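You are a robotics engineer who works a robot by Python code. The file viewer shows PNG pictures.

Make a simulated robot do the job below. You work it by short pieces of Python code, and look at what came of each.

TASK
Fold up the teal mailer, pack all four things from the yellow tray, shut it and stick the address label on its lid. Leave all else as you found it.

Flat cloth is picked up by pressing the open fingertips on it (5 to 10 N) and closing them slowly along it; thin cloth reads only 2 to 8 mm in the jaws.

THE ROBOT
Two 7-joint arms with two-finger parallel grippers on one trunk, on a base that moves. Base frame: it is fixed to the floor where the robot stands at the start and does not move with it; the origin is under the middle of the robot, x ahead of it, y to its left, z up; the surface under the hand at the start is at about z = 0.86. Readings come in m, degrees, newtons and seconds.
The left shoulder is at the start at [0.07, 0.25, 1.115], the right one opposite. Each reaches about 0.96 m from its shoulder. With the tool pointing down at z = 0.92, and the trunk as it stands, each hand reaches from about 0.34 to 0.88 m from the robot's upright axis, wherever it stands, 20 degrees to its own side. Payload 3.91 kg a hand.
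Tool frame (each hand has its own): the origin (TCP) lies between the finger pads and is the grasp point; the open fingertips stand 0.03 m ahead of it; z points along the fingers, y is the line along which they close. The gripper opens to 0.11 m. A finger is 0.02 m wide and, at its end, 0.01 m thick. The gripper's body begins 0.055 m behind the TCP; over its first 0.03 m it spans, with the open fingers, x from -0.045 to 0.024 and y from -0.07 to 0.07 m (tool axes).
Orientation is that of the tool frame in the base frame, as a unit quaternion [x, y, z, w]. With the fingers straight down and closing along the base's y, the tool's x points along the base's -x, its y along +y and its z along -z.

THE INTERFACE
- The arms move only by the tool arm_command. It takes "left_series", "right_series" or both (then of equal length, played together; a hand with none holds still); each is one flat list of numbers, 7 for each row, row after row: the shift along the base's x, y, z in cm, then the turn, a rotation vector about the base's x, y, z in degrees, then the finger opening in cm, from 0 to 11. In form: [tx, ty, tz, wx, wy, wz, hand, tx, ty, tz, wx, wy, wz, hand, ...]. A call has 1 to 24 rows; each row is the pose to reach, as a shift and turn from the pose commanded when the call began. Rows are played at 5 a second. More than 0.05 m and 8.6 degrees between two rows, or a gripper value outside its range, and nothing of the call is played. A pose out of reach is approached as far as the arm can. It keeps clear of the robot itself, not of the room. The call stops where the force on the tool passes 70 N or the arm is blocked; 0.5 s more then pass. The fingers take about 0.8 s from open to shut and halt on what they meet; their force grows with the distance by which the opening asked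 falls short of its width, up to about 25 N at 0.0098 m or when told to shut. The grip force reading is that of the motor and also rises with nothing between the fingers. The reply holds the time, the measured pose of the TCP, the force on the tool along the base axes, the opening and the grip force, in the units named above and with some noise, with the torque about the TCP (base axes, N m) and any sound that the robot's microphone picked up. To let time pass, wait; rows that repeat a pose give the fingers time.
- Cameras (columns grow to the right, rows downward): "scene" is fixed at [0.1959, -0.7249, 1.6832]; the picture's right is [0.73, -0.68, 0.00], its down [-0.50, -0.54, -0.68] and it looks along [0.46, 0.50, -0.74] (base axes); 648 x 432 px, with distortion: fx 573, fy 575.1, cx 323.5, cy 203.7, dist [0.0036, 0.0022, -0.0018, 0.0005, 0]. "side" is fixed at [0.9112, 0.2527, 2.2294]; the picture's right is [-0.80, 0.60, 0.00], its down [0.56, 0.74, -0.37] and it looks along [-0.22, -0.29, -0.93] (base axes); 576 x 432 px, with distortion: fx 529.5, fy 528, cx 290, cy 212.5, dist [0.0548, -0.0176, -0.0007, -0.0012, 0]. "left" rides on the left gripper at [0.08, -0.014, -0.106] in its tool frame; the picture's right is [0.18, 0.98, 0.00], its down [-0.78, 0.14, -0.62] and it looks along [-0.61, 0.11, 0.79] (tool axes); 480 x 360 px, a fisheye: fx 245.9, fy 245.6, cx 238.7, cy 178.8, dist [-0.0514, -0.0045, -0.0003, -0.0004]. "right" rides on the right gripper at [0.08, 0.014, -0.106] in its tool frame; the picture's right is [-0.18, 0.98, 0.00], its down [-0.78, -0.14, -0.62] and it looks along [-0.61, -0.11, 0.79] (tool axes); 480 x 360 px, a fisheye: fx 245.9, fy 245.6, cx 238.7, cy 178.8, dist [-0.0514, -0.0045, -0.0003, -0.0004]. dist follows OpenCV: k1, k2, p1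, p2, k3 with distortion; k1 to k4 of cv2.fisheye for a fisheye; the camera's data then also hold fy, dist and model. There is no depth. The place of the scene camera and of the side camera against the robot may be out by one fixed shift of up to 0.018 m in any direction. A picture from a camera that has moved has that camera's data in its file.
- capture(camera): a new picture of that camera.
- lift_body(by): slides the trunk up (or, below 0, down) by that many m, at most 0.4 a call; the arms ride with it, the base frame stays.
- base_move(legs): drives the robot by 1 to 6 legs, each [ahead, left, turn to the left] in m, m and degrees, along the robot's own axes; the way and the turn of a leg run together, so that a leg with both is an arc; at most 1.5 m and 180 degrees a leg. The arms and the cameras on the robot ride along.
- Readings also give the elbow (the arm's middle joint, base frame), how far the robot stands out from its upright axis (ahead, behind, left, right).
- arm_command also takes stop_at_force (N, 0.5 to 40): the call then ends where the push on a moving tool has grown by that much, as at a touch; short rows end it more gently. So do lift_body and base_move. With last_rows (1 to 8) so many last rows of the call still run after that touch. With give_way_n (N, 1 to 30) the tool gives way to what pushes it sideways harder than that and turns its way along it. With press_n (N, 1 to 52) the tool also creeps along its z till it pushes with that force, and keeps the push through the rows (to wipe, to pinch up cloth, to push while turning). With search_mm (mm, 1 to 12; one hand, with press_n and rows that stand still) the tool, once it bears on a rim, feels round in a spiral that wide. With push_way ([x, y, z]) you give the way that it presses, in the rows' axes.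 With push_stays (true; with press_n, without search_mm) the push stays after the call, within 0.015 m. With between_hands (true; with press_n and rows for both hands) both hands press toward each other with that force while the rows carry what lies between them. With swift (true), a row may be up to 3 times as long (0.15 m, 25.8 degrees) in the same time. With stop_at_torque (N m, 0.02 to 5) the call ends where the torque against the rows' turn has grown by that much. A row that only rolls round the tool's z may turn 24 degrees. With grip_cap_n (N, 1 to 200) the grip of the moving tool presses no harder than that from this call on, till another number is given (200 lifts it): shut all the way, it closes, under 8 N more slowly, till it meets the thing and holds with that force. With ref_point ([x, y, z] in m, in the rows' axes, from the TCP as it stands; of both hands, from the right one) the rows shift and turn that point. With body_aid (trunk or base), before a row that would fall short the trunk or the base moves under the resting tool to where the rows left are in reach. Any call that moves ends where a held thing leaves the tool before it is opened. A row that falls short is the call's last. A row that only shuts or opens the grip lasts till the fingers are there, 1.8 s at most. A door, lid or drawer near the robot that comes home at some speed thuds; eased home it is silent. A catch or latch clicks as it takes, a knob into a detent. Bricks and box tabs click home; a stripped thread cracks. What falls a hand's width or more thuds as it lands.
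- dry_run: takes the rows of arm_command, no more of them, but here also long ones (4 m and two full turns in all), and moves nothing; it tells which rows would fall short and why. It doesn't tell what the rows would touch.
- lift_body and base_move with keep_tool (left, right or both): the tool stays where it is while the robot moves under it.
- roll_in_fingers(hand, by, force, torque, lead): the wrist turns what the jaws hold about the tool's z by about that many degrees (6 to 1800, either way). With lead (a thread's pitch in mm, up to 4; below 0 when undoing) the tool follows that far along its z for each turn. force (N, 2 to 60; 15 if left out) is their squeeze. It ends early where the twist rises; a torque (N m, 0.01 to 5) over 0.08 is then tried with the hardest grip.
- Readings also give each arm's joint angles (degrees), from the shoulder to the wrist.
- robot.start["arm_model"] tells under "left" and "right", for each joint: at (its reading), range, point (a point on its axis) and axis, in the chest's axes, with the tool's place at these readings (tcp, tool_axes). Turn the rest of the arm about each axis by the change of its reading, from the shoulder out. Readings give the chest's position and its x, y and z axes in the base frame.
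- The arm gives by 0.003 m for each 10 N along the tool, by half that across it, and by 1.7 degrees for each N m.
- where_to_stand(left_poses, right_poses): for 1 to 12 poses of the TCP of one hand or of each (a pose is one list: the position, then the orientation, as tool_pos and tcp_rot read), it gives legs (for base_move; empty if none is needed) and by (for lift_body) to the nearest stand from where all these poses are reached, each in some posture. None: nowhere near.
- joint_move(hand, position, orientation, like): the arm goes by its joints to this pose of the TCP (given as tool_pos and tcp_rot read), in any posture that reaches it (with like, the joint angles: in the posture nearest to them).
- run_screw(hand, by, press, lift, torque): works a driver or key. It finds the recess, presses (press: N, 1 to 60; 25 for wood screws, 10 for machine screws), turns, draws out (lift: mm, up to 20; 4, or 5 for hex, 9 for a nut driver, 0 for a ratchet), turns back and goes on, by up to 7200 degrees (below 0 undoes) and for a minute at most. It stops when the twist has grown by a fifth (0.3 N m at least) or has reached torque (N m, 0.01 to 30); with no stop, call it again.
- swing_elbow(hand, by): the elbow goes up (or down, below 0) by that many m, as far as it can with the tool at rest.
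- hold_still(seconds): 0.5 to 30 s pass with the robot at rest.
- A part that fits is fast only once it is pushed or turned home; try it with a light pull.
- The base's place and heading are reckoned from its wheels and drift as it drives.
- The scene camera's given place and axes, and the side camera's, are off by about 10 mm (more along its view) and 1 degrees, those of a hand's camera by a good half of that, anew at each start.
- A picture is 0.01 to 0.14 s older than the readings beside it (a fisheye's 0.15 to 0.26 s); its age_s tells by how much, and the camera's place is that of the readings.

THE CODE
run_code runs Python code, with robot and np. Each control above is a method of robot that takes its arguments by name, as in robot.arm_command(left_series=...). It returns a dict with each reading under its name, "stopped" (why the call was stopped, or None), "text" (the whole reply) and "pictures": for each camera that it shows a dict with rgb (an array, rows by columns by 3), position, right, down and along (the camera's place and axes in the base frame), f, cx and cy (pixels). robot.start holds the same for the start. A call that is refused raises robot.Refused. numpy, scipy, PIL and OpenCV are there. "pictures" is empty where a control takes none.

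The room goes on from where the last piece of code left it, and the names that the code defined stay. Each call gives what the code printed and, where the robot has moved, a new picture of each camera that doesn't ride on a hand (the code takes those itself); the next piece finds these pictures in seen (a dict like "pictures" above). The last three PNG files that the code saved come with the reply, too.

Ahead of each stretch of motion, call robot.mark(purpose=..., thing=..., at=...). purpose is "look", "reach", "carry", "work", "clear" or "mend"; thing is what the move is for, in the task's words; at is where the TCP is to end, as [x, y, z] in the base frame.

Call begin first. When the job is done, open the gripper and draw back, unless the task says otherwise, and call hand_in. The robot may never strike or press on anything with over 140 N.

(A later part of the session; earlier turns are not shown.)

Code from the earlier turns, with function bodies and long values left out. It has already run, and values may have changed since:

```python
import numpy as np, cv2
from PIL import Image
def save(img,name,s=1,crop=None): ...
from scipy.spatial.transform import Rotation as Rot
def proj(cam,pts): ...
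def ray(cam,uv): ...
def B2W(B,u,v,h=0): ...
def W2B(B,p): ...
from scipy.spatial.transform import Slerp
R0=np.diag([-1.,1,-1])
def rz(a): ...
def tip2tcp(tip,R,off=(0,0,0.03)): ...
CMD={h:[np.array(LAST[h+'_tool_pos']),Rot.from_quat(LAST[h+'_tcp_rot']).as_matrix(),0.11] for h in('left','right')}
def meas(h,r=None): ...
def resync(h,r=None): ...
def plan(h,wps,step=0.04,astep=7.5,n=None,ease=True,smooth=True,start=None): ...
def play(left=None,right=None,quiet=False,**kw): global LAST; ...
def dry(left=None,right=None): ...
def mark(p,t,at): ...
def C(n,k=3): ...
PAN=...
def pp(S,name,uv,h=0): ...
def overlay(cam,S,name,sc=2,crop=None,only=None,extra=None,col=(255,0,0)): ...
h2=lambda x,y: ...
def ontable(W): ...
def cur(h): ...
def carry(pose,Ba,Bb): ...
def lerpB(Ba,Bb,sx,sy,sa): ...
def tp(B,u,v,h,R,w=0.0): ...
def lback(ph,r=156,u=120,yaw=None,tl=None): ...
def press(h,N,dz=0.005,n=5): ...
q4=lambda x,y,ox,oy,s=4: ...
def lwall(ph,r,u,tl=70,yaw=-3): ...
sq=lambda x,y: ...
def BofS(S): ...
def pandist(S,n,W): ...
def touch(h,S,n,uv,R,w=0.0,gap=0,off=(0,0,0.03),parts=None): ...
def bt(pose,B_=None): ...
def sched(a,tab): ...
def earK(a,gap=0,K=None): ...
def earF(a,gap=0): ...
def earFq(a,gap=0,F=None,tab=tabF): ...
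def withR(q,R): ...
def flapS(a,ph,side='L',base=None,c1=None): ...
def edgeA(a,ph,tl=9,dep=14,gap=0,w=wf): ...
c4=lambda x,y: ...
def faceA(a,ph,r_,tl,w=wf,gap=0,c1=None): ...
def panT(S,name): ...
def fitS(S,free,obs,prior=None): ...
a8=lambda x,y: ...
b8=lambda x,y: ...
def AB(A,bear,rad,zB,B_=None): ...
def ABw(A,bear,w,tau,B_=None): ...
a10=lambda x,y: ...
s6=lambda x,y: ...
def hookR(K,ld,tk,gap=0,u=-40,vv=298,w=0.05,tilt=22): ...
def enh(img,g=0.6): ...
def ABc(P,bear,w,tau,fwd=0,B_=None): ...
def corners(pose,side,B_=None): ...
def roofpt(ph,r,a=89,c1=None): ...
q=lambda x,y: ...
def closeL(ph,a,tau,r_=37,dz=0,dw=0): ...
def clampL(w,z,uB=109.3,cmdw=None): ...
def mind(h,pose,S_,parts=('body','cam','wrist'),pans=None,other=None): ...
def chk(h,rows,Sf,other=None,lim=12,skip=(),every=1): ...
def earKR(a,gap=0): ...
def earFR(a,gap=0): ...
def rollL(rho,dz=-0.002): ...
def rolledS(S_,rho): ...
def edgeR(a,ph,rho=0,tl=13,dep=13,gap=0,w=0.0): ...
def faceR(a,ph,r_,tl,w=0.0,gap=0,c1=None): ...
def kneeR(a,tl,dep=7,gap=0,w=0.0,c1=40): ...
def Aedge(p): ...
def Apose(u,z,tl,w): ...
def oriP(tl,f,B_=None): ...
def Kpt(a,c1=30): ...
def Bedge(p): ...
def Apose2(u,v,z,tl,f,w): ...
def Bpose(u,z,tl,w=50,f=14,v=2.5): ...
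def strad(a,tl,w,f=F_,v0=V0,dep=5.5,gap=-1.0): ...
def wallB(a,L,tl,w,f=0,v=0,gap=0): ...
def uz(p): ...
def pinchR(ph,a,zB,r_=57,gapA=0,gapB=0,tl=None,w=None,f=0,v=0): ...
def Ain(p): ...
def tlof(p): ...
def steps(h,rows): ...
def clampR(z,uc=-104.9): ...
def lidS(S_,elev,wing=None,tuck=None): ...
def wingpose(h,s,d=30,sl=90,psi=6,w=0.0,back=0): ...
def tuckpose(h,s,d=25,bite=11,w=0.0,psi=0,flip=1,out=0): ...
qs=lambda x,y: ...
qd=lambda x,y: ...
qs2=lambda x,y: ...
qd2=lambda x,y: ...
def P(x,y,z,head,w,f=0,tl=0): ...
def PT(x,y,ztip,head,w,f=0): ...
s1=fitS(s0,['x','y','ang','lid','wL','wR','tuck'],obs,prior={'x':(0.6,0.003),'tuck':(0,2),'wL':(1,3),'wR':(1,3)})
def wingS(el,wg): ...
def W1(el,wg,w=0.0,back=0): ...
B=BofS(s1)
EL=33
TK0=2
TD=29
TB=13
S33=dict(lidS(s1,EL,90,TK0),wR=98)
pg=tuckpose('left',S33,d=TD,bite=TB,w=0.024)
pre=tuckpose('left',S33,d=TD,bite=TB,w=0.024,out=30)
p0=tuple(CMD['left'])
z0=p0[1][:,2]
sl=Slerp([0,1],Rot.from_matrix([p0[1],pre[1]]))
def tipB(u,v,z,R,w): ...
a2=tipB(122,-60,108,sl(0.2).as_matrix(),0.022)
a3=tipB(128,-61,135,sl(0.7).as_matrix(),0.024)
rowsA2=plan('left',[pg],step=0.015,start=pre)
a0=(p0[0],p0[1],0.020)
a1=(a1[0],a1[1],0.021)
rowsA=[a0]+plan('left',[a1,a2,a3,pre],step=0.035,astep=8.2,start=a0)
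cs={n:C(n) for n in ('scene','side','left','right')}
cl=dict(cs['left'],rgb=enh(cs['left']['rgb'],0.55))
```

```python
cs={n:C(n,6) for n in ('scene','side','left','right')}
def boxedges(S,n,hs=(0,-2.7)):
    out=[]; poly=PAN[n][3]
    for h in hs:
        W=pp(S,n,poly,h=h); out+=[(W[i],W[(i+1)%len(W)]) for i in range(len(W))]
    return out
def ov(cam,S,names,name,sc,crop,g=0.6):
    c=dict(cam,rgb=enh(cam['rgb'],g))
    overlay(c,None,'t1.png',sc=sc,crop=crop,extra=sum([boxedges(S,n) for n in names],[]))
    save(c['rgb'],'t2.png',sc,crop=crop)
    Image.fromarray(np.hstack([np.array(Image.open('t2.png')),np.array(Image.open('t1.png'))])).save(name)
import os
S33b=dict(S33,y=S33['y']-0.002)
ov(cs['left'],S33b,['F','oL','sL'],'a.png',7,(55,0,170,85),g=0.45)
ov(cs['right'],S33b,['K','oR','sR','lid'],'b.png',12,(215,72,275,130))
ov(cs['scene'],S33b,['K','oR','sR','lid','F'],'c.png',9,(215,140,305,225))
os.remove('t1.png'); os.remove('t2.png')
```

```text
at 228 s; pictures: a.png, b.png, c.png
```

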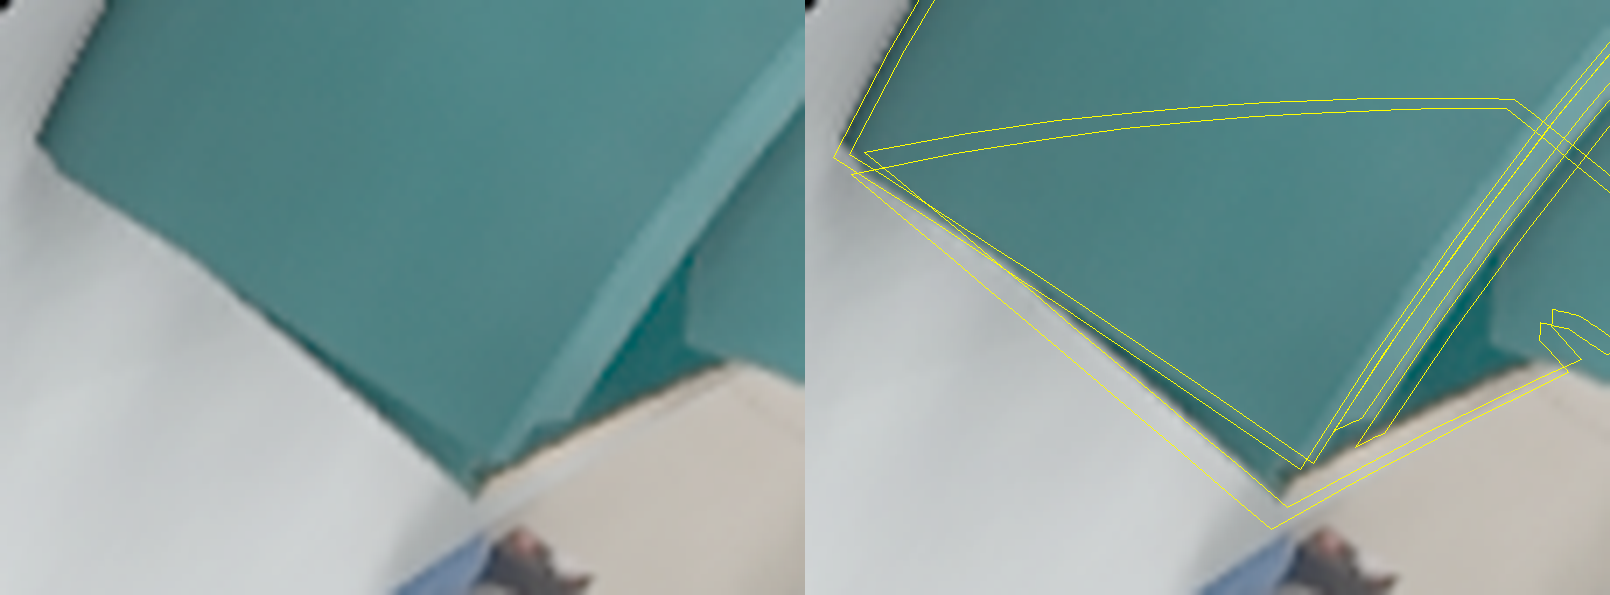

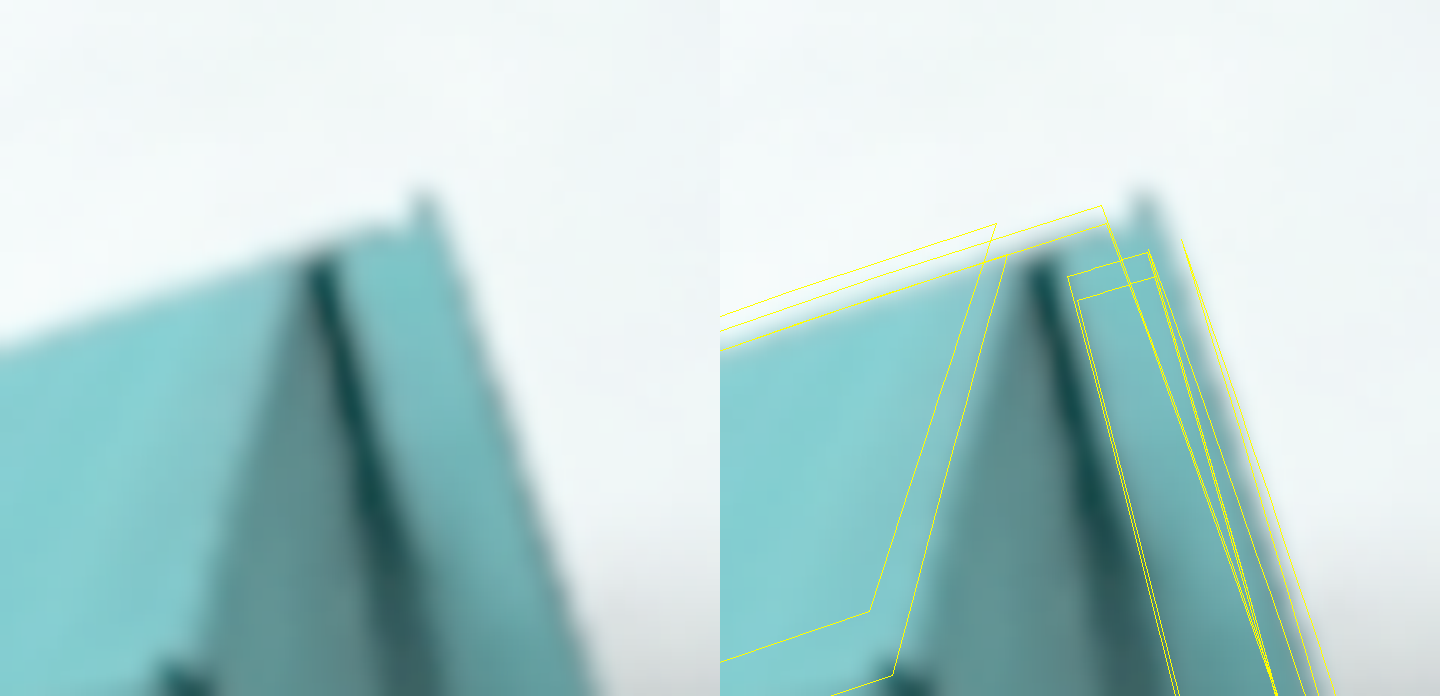

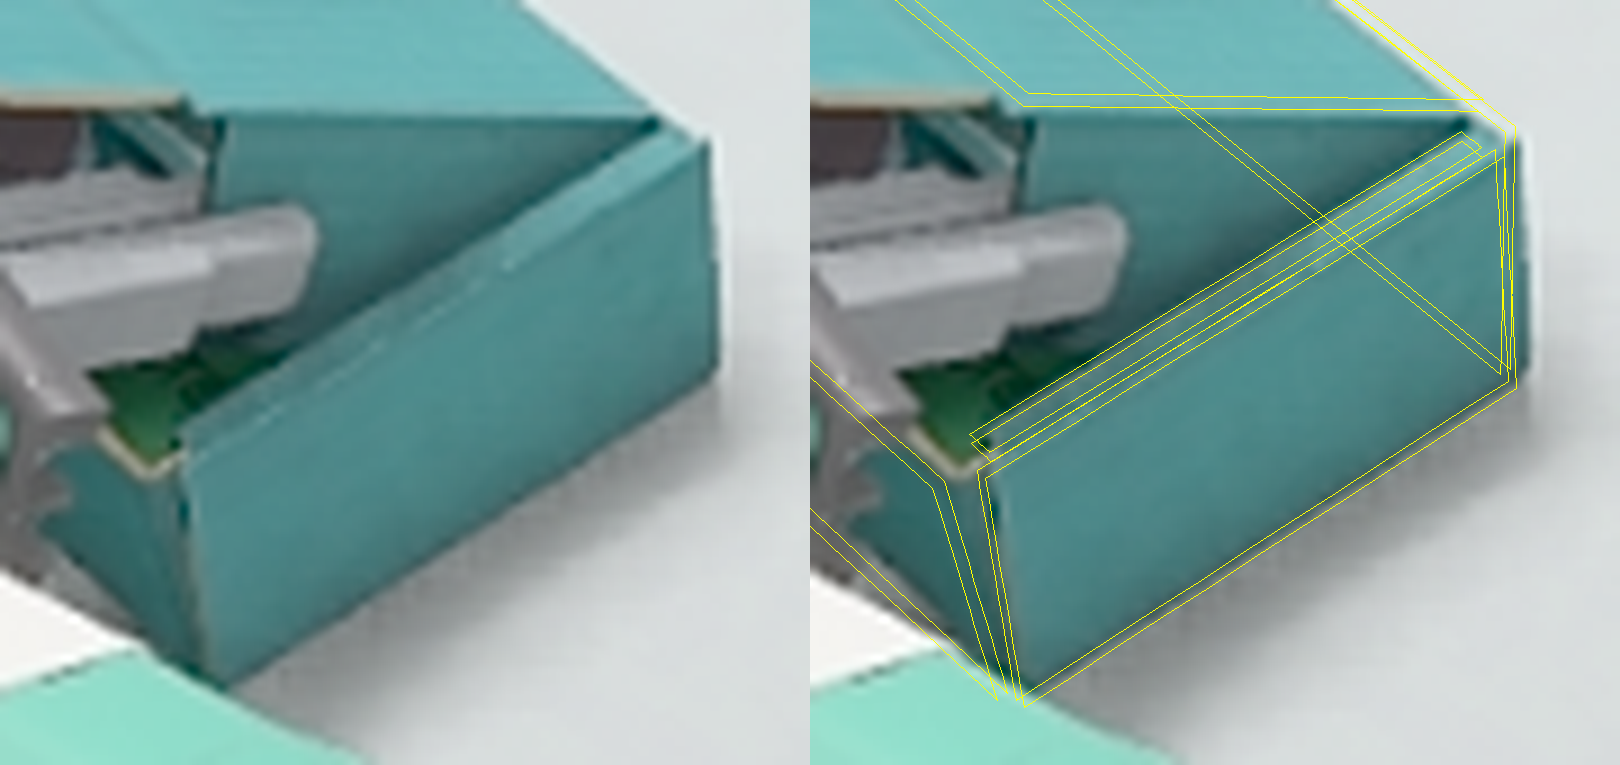

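```python
ov(cs['right'],S33b,['tuck','lid','wR'],'a.png',6,(120,105,250,230))
ov(cs['side'],S33b,['tuck','lid','oL','F','K'],'b.png',8,(305,225,400,320),g=1.6)
ov(cs['scene'],S33b,['tuck','lid','oL','F','K'],'c.png',7,(145,88,260,165))
os.remove('t1.png'); os.remove('t2.png')
```

```text
at 228 s; pictures: a.png, b.png, c.png
```

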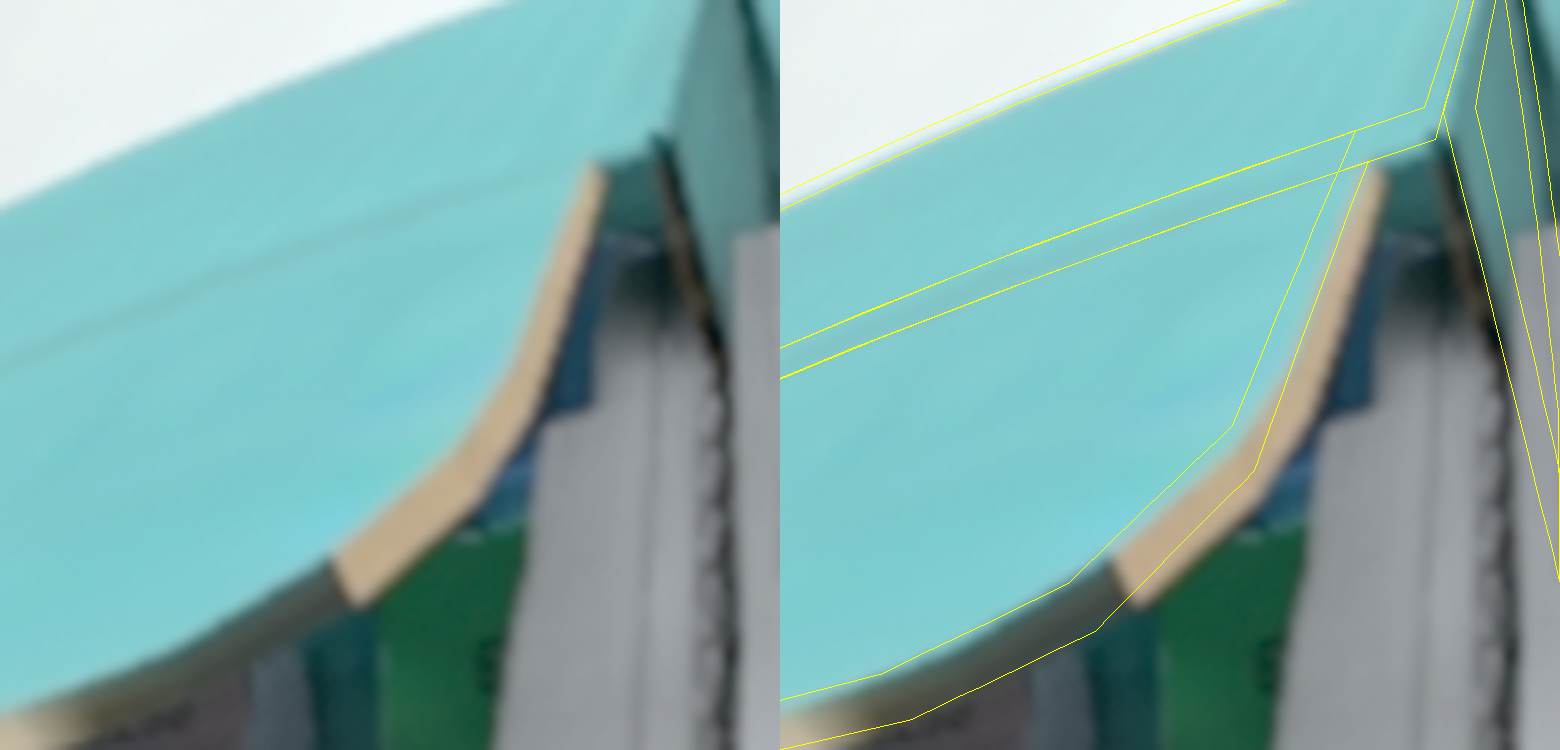

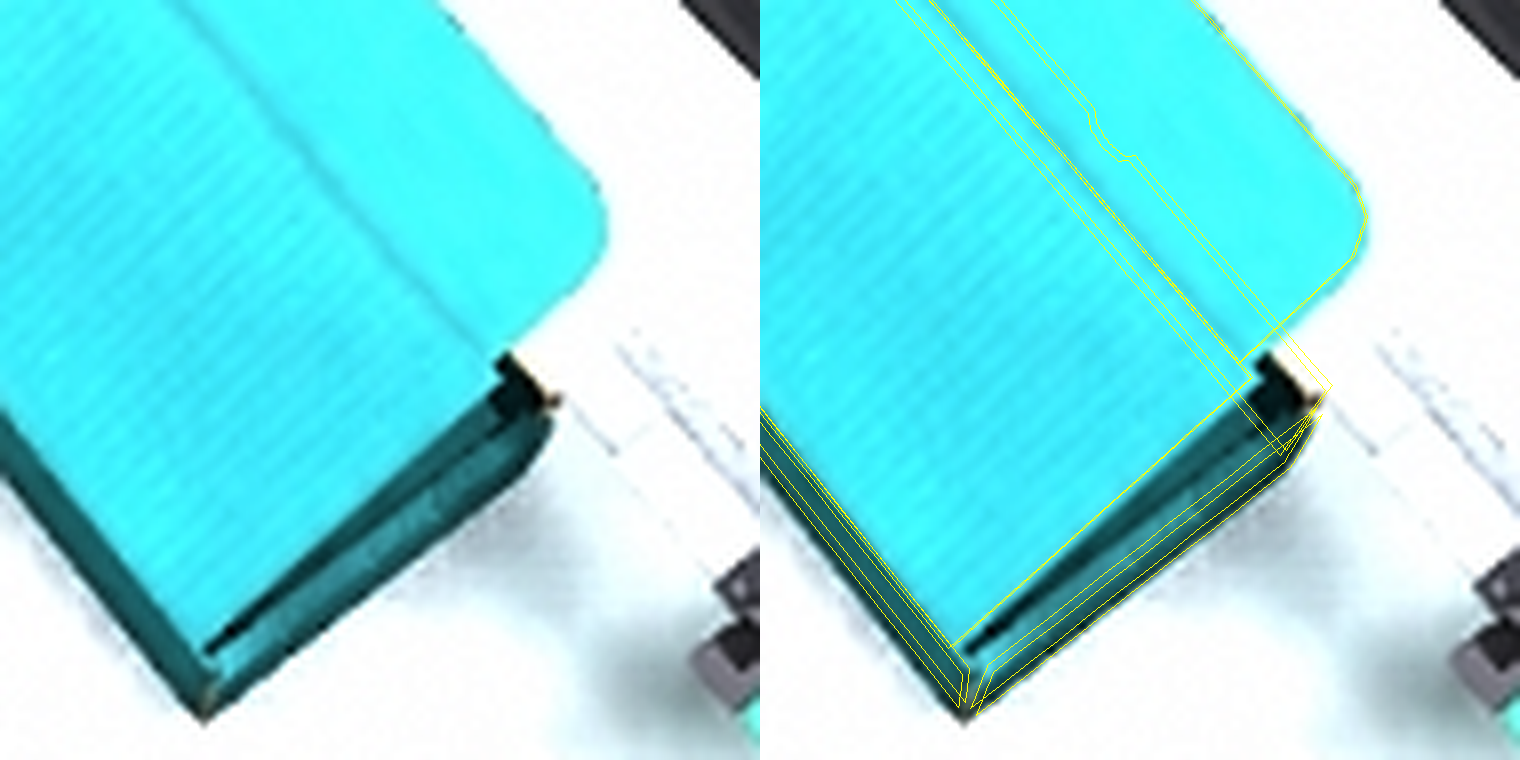

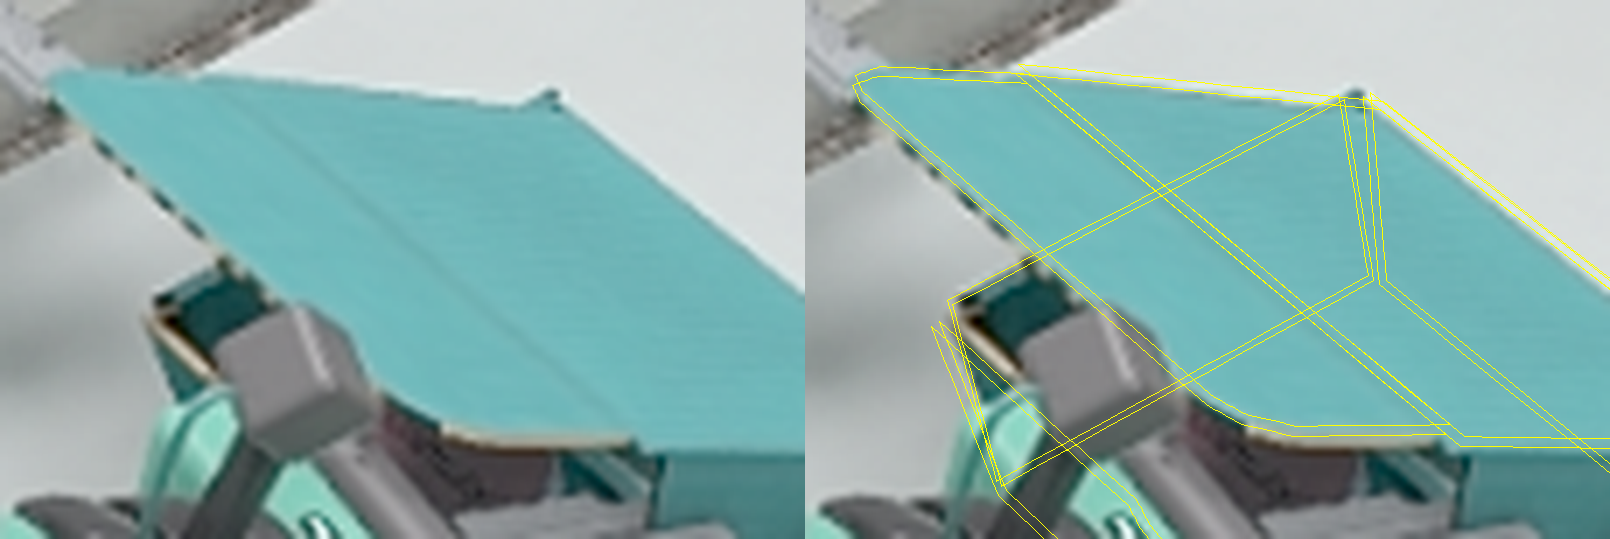

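```python
sc_,sd_,lf_,rt_=cs['scene'],cs['side'],cs['left'],cs['right']
A=lambda x,y:q4(x,y,215,140,9); Bq=lambda x,y:q4(x,y,145,88,7); D=lambda x,y:q4(x,y,305,225,8); L7=lambda x,y:q4(x,y,55,0,7); L6=lambda x,y:q4(x,y,110,0,6); R12=lambda x,y:q4(x,y,215,72,12); R6=lambda x,y:q4(x,y,120,105,6)
obs=[(sc_,'oR',(-176,66,-2.7),A(708,140)),(sc_,'oR',(-107.6,66,-2.7),A(720,372)),(sc_,'oR',(-176,-66,-2.7),A(188,468)),(sc_,'oR',(-107.6,-66,-2.7),A(228,690)),
(sc_,'F',(-105,-134.2,-1.35),A(150,472)),(sc_,'lid',(-96.6,134.6,-2.7),A(660,118)),(sc_,'lid',(-96.6,263.2,-2.7),A(200,113)),
(sc_,'oL',(176,66,-1.35),Bq(555,92)),(sc_,'F',(105,-134.2,-1.35),Bq(145,318)),(sc_,'oL',(176,-66,-1.35),Bq(152,298)),(sc_,'tuck',(-91,263.2,-2.7),Bq(632,438)),
(sd_,'lid',(96.6,263.2,-2.7),D(503,378)),(sd_,'tuck',(91,263.2,-2.7),D(492,362)),(sd_,'lid',(96.6,134.6,-2.7),D(205,648)),(sd_,'F',(105,-134.2,-1.35),D(553,402)),
(lf_,'F',(105,-134.2,-2.7),L7(475,497)),(lf_,'oL',(176,-66,-2.7),L7(488,460)),(lf_,'oL',(107.6,-66,-2.7),L7(38,140)),
(lf_,'lid',(96.6,263.2,-2.7),L6(808,568)),(lf_,'tuck',(91,263.2,-1.35),L6(790,585)),(lf_,'wL',(155,236,-2.7),L6(258,295)),(lf_,'wL',(96.6,255,-2.7),L6(808,525)),
(rt_,'oR',(-176,66,-1.35),R12(425,190)),(rt_,'lid',(-96.6,134.6,-2.7),R12(305,255)),(rt_,'tuck',(-91,263.2,-2.7),R6(590,165)),(rt_,'lid',(-96.6,263.2,-2.7),R6(650,140))]
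S2=fitS(dict(S33b,K=92,lid=55),['x','y','ang','F','K','lid'],obs)
print('elev',180-S2['K']-S2['lid'])
B2=BofS(S2)
print((W2B(B2,pp(S2,'lid',[(0,134.6),(0,263.2)]))*1000).round(1),(W2B(B2,pp(S2,'F',[(0,-134.2)]))*1000).round(1))
print(pp(S2,'lid',[(91,263.2)]),pp(S33,'lid',[(91,263.2)]))
for o in obs: print(o[1],o[2],(proj(o[0],pp(S2,o[1],o[2][:2],h=o[2][2]))[0]-np.array(o[3])).round(1))
```

```text
{'x': 0.6043, 'y': -0.003, 'ang': 0.8, 'F': 86.3, 'K': 91.8, 'lid': 55.4} res [0.3 0.6 0.3 0.6 0.4 0.2 0.2 1.  0.2 0.  0.1 1.4 0.3 1.  2.1 0.1 0.4 0.
 0.  0.3 0.2 0.7 0.  1.3 0.1 1.2 0.2 0.9 0.8 1.  1.9 0.3 2.8 1.2 0.1 0.1
 0.4 3.5 1.2 2.2 0.3 0.3 1.8 0.8 0.2 2.5 2.7 0.4 1.2 0.2 0.4 0.4]
elev 32.8142237476898
[[  0.   63.9  68.5]
 [  0.  -44.2 138.2]] [[  0.  -70.5  68. ]]
[[0.55892245 0.08743735 1.00135541]] [[0.56404932 0.08960515 1.00157372]]
oR (-176, 66, -2.7) [-0.3  0.6]
oR (-107.6, 66, -2.7) [-0.3  0.6]
oR (-176, -66, -2.7) [0.4 0.2]
oR (-107.6, -66, -2.7) [0.2 1. ]
F (-105, -134.2, -1.35) [0.2 0. ]
lid (-96.6, 134.6, -2.7) [-0.1 -1.4]
lid (-96.6, 263.2, -2.7) [ 0.3 -1. ]
oL (176, 66, -1.35) [-2.1  0.1]
F (105, -134.2, -1.35) [-0.4  0. ]
oL (176, -66, -1.35) [-0.   0.3]
tuck (-91, 263.2, -2.7) [ 0.2 -0.7]
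lid (96.6, 263.2, -2.7) [ 0.  -1.3]
tuck (91, 263.2, -2.7) [-0.1 -1.2]
lid (96.6, 134.6, -2.7) [-0.2 -0.9]
F (105, -134.2, -1.35) [ 0.8 -1. ]
F (105, -134.2, -2.7) [1.9 0.3]
oL (176, -66, -2.7) [ 2.8 -1.2]
oL (107.6, -66, -2.7) [0.1 0.1]
lid (96.6, 263.2, -2.7) [0.4 3.5]
tuck (91, 263.2, -1.35) [ 1.2 -2.2]
wL (155, 236, -2.7) [-0.3  0.3]
wL (96.6, 255, -2.7) [-1.8 -0.8]
oR (-176, 66, -1.35) [0.2 2.5]
lid (-96.6, 134.6, -2.7) [-2.7 -0.4]
tuck (-91, 263.2, -2.7) [-1.2  0.2]
lid (-96.6, 263.2, -2.7) [0.4 0.4]
at 228 s; pictures: none, as the robot has not moved
```

```python
S3=dict(S2,x=S2['x']+0.0008,tuck=2.0); EL=180-S3['K']-S3['lid']; TD=31; TB=13
B=BofS(S3)
resync('left')
pg=tuckpose('left',S3,d=TD,bite=TB,w=0.024)
print(pg[0],bt(pg))
rows=plan('left',[pg],step=0.016)
rows+=[(pg[0],pg[1],0.0)]
print(steps('left',rows))
mark('reach','teal mailer: left edge of the lid tuck',pg[0])
r=play(left=rows)
cs={n:C(n) for n in ('scene','left')}
overlay(dict(cs['left'],rgb=enh(cs['left']['rgb'],0.6)),S3,'a.png',sc=5,crop=(110,0,320,220),only=('lid','tuck','wL','F','oL'))
overlay(cs['scene'],S3,'b.png',sc=5,crop=(120,60,320,230),only=('lid','tuck','wR','F','oR'))
```

```text
[0.53356421 0.10408754 1.01839477] [ 78. -70. 155.]
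[(6, np.float64(0.1)), (12, np.float64(0.2)), (12, np.float64(0.2)), (6, np.float64(0.1)), (0, np.float64(0.0))]
t=230.4 stopped=None
 left tcp [0.5329 0.103  1.0197] tip [0.5332 0.073  1.0197] F [-1.0, 1.1, 0.0] T [0.02, 0.1, -0.16] w 0.0020 g 25.1 q [69.0, 56.6, -67.6, 112.7, -20.3, 37.4, 45.2]
 right tcp [ 0.5516 -0.0939  0.9677] tip [ 0.5792 -0.0946  0.9559] F [1.5, -1.1, 2.2] T [-0.07, -0.11, -0.09] w 0.0019 g 24.9 q [99.4, 33.5, -100.3, 133.3, -153.5, 95.8, 109.8]
 | left joints allow a turn about the tool's z of: [250.0, -180.0]
at 230 s; pictures: scene, side, a.png, b.png
```

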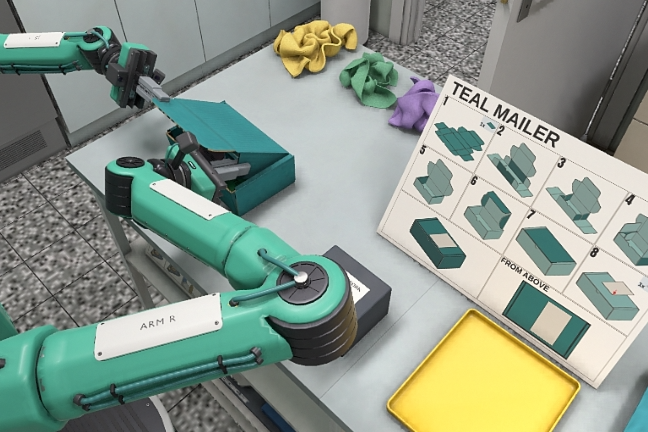

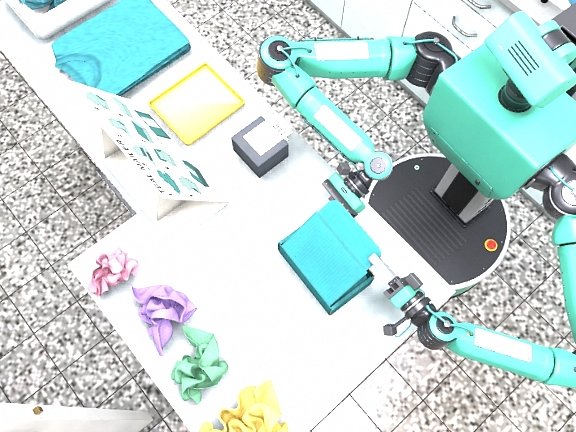

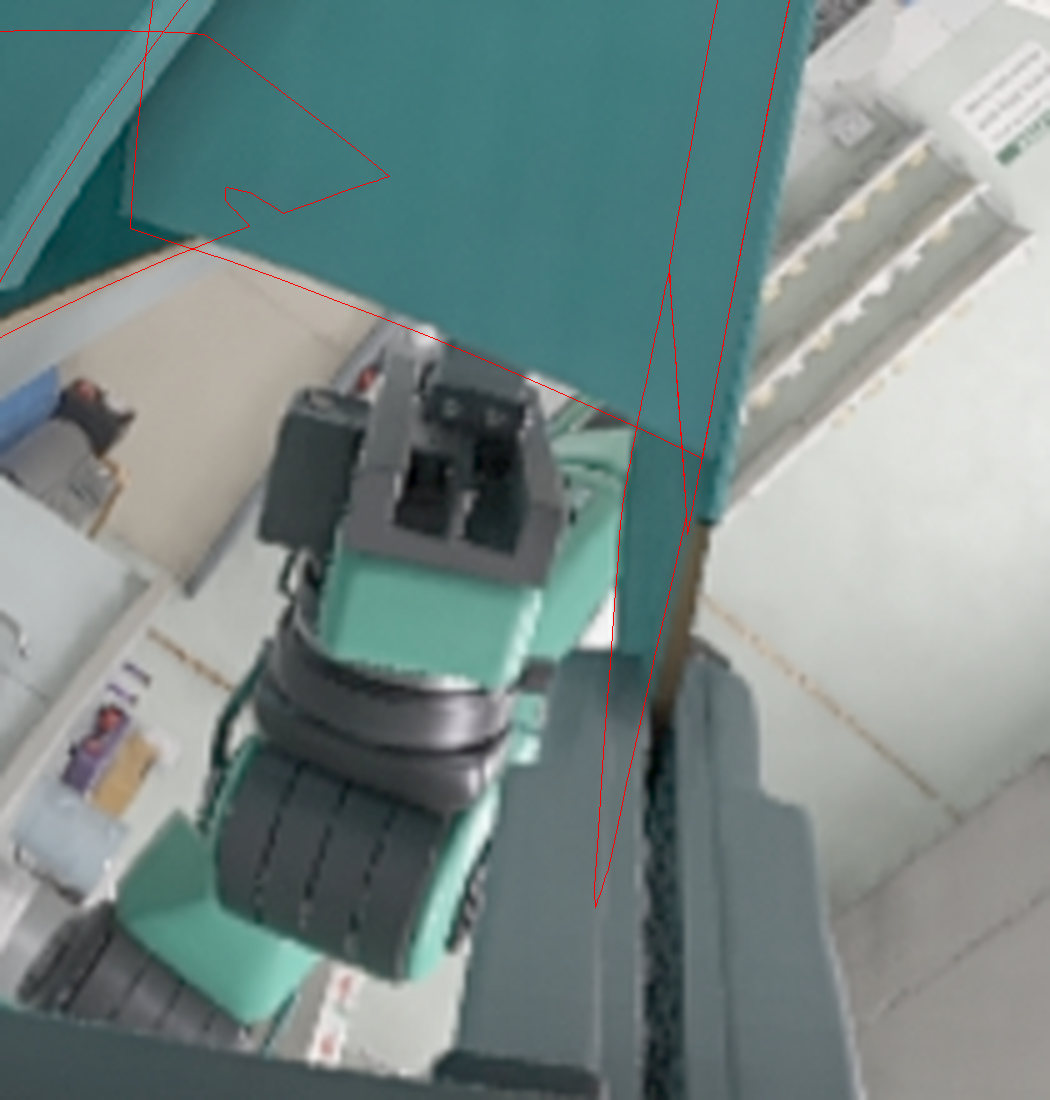

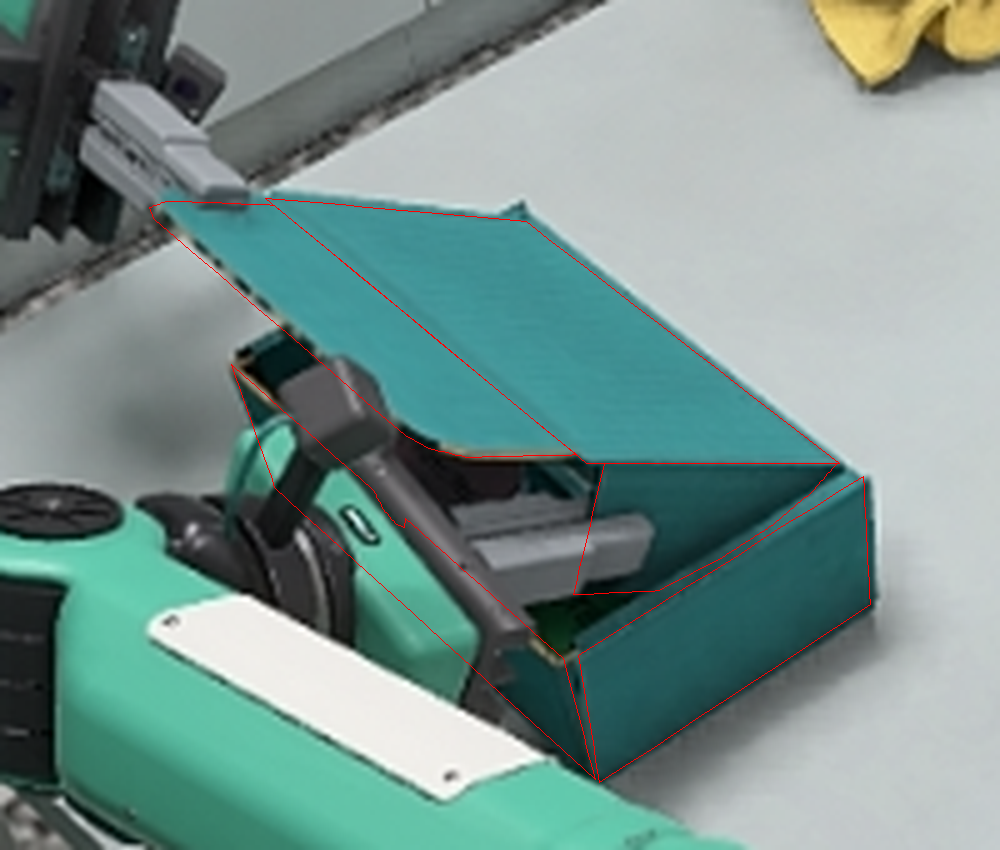

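```python
resync('right'); resync('left'); CMD['right'][2]=0.0; CMD['left'][2]=0.0
# hinge of the tuck in the left tool frame, from the picture
pl,Rl=meas('left')
d_=ray(cs['left'],np.array(q4(705,523,110,0,5))); d_=np.asarray(d_).reshape(-1)[-3:]
o_=np.array(cs['left']['position'])
t_=(0.091-(o_-B['o'])@B['u'])/(d_@B['u']); hp=o_+t_*d_
print('hinge',hp,'tool',((hp-pl)@Rl*1000).round(1),'model',((pp(S3,'tuck',[(91,263.2)],h=-1.35)[0]-pl)@Rl*1000).round(1))
p0=tuple(CMD['right']); z0=p0[1][:,2]
b0=(p0[0],p0[1],0.020)
b1=(p0[0]-z0*0.036+np.array([0,-0.003,0]),p0[1],0.020)
Rd=rz(180+S3['ang'])@R0
sl=Slerp([0,1],Rot.from_matrix([p0[1],Rd]))
def tipB(u,v,z,R,w): return (tip2tcp(B2W(B,u/1000,v/1000,z/1000),R),R,w)
b2=tipB(-121,-62,113,sl(0.08).as_matrix(),0.014)
b3=tipB(-124,-35,152,sl(0.5).as_matrix(),0.0)
b4=tipB(-60,8,145,sl(0.85).as_matrix(),0.0)
b5=tipB(10,26,114,Rd,0.0)
rowsB=[b0]+plan('right',[b1,b2,b3,b4,b5],step=0.035,astep=8.0,start=b0)
print(len(rowsB),steps('right',rowsB))
S3r=dict(S3,wL=90,wR=90)
chk('right',rowsB,S3r,other=tuple(CMD['left']),lim=14)
r=dry(right=rowsB)
```

```text
hinge [0.56039445 0.08744638 1.00329632] tool [31.9  0.1 15.8] model [32.3 -0.5 15.8]
13 [(0, np.float64(0.0)), (17, np.float64(0.0)), (26, np.float64(2.5)), (20, np.float64(6.7)), (19, np.float64(7.8)), (21, np.float64(7.8)), (16, np.float64(7.8)), (18, np.float64(7.8)), (30, np.float64(7.8)), (34, np.float64(7.8)), (34, np.float64(5.4)), (34, np.float64(4.0)), (17, np.float64(1.9))]
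0 [-91. -27.  93.] w20 ['tip+/wR 0', 'tip+/oR 13', 'tip+/sR 10', 'tip+/iR 14', 'fin+/wR 2', 'tip-/wR 14', 'body/tuck 8'] [99, 34, -100, 133, -153, 95, 109]  elb [ 0.41 -0.45  1.1 ]
1 [-91. -43.  98.] w20 ['tip+/wR 0', 'tip-/wR 14', 'body/tuck 12'] [100, 34, -100, 135, -152, 97, 110]  elb [ 0.41 -0.45  1.1 ]
2 [-106.  -61.  110.] w17 [] [102, 36, -97, 138, -147, 97, 109]  elb [ 0.4  -0.47  1.11]
3 [-122.  -62.  119.] w12 [] [104, 41, -94, 137, -136, 93, 103]  elb [ 0.38 -0.49  1.12]
4 [-123.  -57.  133.] w8 ['fin-/tuck 12'] [106, 41, -90, 133, -124, 91, 97]  elb [ 0.37 -0.5   1.13]
5 [-124.  -47.  146.] w4 ['fin-/tuck 14'] [107, 41, -87, 126, -113, 90, 90]  elb [ 0.37 -0.5   1.14]
6 [-124.  -36.  152.] w0 [] [107, 40, -85, 120, -104, 91, 83]  elb [ 0.37 -0.49  1.14]
7 [-116.  -24.  150.] w0 ['tip-/lid 14'] [107, 37, -84, 112, -97, 92, 77]  elb [ 0.39 -0.47  1.14]
8 [-93.  -8. 148.] w0 [] [106, 32, -84, 103, -91, 94, 73]  elb [ 0.41 -0.44  1.14]
9 [-64.   6. 145.] w0 [] [105, 25, -84, 93, -86, 97, 69]  elb [ 0.43 -0.4   1.14]
10 [-34.  16. 137.] w0 [] [104, 20, -84, 85, -83, 99, 66]  elb [ 0.44 -0.36  1.14]
11 [ -5.  23. 122.] w0 [] [102, 15, -84, 78, -82, 100, 64]  elb [ 0.45 -0.33  1.13]
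12 [ 10.  26. 114.] w0 ['tip+/lid 10', 'tip-/lid 10'] [101, 12, -84, 75, -81, 100, 64]  elb [ 0.46 -0.31  1.13]
every row is in reach
at 230 s; pictures: scene, side
```

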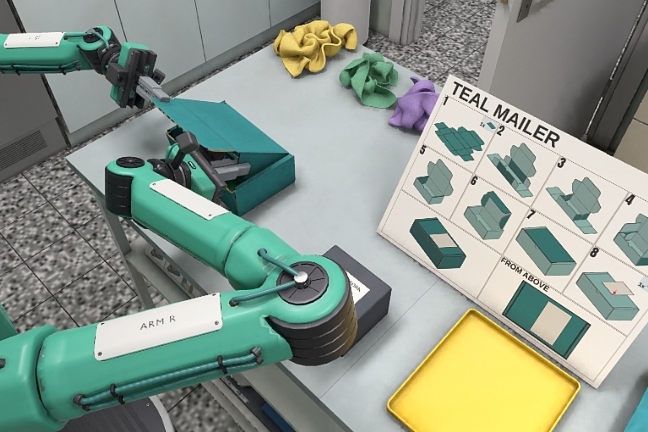

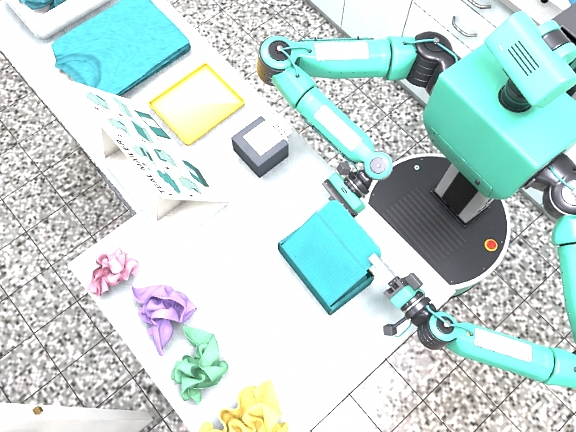

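```python
b0=(p0[0]+np.array([0,-0.002,0]),p0[1],0.020)
b1=(p0[0]-z0*0.038+np.array([0,-0.004,0]),p0[1],0.020)
b2=tipB(-126,-66,113,sl(0.08).as_matrix(),0.016)
b3=tipB(-129,-35,155,sl(0.5).as_matrix(),0.0)
b4=tipB(-60,8,148,sl(0.85).as_matrix(),0.0)
b5=tipB(10,26,113,Rd,0.0)
rowsB=[b0]+plan('right',[b1,b2,b3,b4,b5],step=0.032,astep=8.0,start=b0)
chk('right',rowsB,S3r,other=tuple(CMD['left']),lim=12,every=1)
mark('reach','teal mailer: top of the lid, to steady it',tipB(10,26,100,Rd,0)[0])
r=play(right=rowsB)
cs={n:C(n) for n in ('scene','left','right')}
overlay(dict(cs['left'],rgb=enh(cs['left']['rgb'],0.6)),S3r,'a.png',sc=4,crop=(60,0,320,220),only=('lid','tuck','wL','F','oL'))
overlay(cs['right'],S3r,'b.png',sc=2.5,only=('lid','tuck','K','oL','oR'))
```

```text
0 [-93. -27.  93.] w20 ['tip+/wR 2', 'tip+/sR 11', 'fin+/wR 4', 'tip-/wR 12', 'body/tuck 8'] [99, 34, -100, 133, -153, 95, 109]  elb [ 0.41 -0.46  1.1 ]
1 [-93. -42.  98.] w20 ['tip+/wR 2', 'tip-/wR 12', 'body/tuck 11'] [100, 34, -100, 135, -152, 97, 110]  elb [ 0.41 -0.46  1.1 ]
2 [-100.  -64.  109.] w19 [] [101, 35, -98, 138, -148, 99, 110]  elb [ 0.4  -0.46  1.11]
3 [-126.  -66.  114.] w16 [] [103, 41, -95, 139, -141, 94, 106]  elb [ 0.38 -0.5   1.12]
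4 [-128.  -63.  127.] w11 [] [105, 42, -91, 135, -129, 92, 100]  elb [ 0.37 -0.5   1.13]
5 [-129.  -53.  143.] w7 [] [107, 42, -88, 129, -117, 90, 92]  elb [ 0.37 -0.5   1.14]
6 [-129.  -41.  154.] w2 [] [108, 41, -85, 123, -107, 90, 85]  elb [ 0.37 -0.5   1.14]
7 [-127.  -30.  154.] w0 [] [107, 39, -84, 116, -100, 91, 79]  elb [ 0.38 -0.49  1.14]
8 [-108.  -15.  152.] w0 [] [107, 35, -84, 107, -94, 93, 74]  elb [ 0.39 -0.46  1.15]
9 [-82.  -1. 150.] w0 [] [106, 29, -84, 99, -89, 95, 71]  elb [ 0.41 -0.43  1.15]
10 [-55.  10. 147.] w0 [] [105, 23, -84, 90, -84, 98, 67]  elb [ 0.43 -0.39  1.15]
11 [-29.  18. 136.] w0 [] [104, 19, -84, 83, -83, 99, 66]  elb [ 0.44 -0.36  1.14]
12 [ -3.  24. 121.] w0 [] [102, 14, -85, 78, -81, 100, 64]  elb [ 0.45 -0.33  1.13]
13 [ 10.  26. 113.] w0 ['tip+/lid 9', 'tip-/lid 9'] [102, 12, -85, 75, -81, 100, 64]  elb [ 0.46 -0.31  1.13]
!! off right [ 0.0001  0.0011 -0.0032] 0.0
t=234.2 stopped=None
 left tcp [0.5337 0.104  1.0198] tip [0.534  0.074  1.0198] F [0.8, -1.6, 1.3] T [0.02, -0.02, -0.02] w 0.0019 g 25.2 q [70.1, 56.8, -69.0, 112.9, -19.1, 36.7, 44.0]
 right tcp [0.6311 0.0085 1.003 ] tip [0.6311 0.0085 0.973 ] F [-0.9, -0.2, -0.5] T [-0.05, 0.0, -0.01] w 0.0002 g 19.2 q [102.5, 12.4, -86.2, 76.2, -79.7, 98.9, 64.4]
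 | right joints allow a turn about the tool's z of: [110.0, -230.0]
at 234 s; pictures: scene, side, a.png, b.png
```

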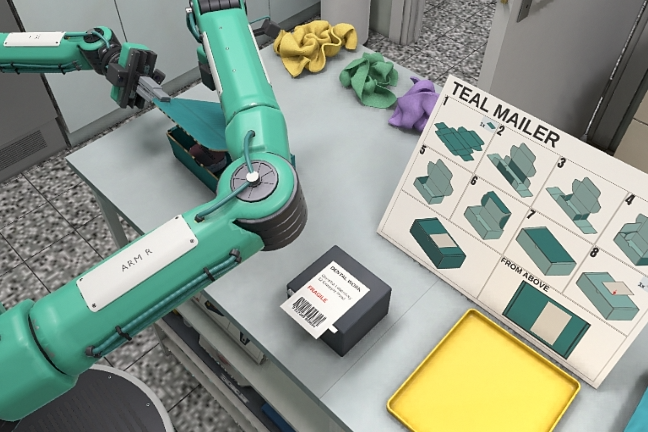

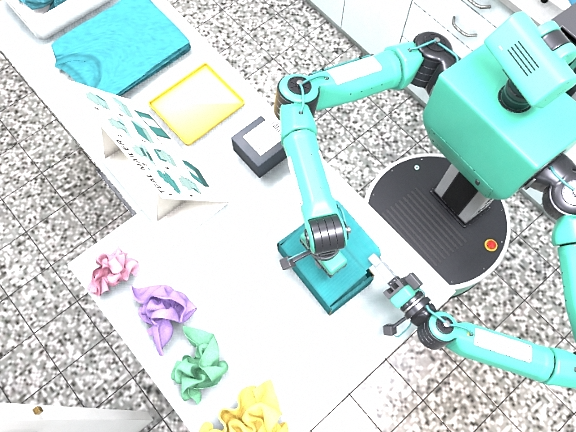

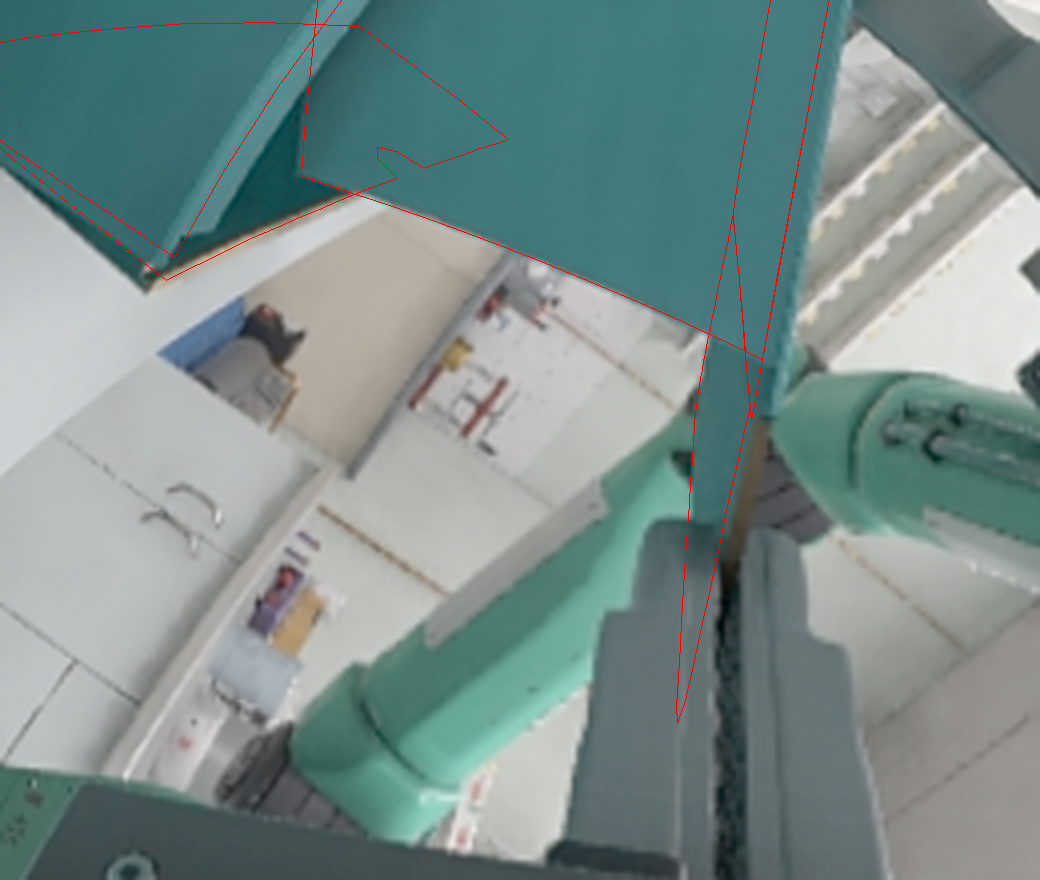

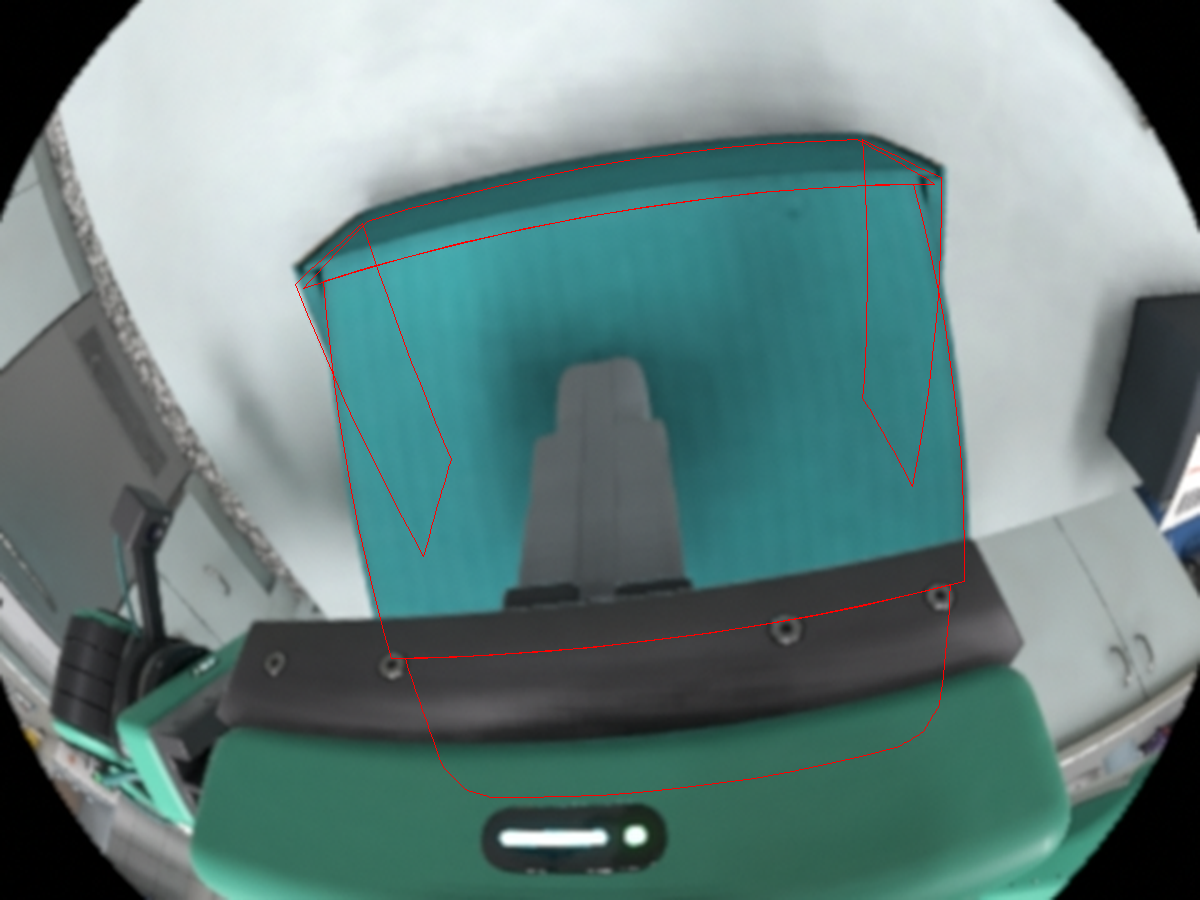

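```python
resync('right')
p,R,w=CMD['right']
rows=[(p+np.array([0,0,-0.002*i]),R,0.0) for i in range(2,8)]
r=play(right=rows,stop_at_force=2.0)
print(bt(cur('right')))
```

```text
t=235.8 stopped=stopped in row 5 (right hand): the force on the tool changed by as much as was asked; the commanded pose now lies on the row's line, as far along as the tool got
 left tcp [0.5337 0.1041 1.0197] tip [0.5339 0.0741 1.0197] F [0.4, -0.8, 0.5] T [-0.01, -0.01, -0.05] w 0.0022 g 25.4 q [70.1, 56.8, -69.0, 112.8, -19.1, 36.8, 44.1]
 right tcp [0.6321 0.0076 0.9947] tip [0.6321 0.0076 0.9647] F [0.4, 0.3, 0.8] T [-0.02, 0.01, 0.03] w 0.0002 g 18.6 q [101.9, 12.5, -86.5, 76.5, -80.2, 98.3, 64.5]
 | right joints allow a turn about the tool's z of: [110.0, -230.0]
 | stopped in row 5 (right hand): the force on the tool changed by as much as was asked; the commanded pose now lies on the row's line, as far along as the tool got
[ 10.  27. 102.]
at 236 s; pictures: scene, side
```

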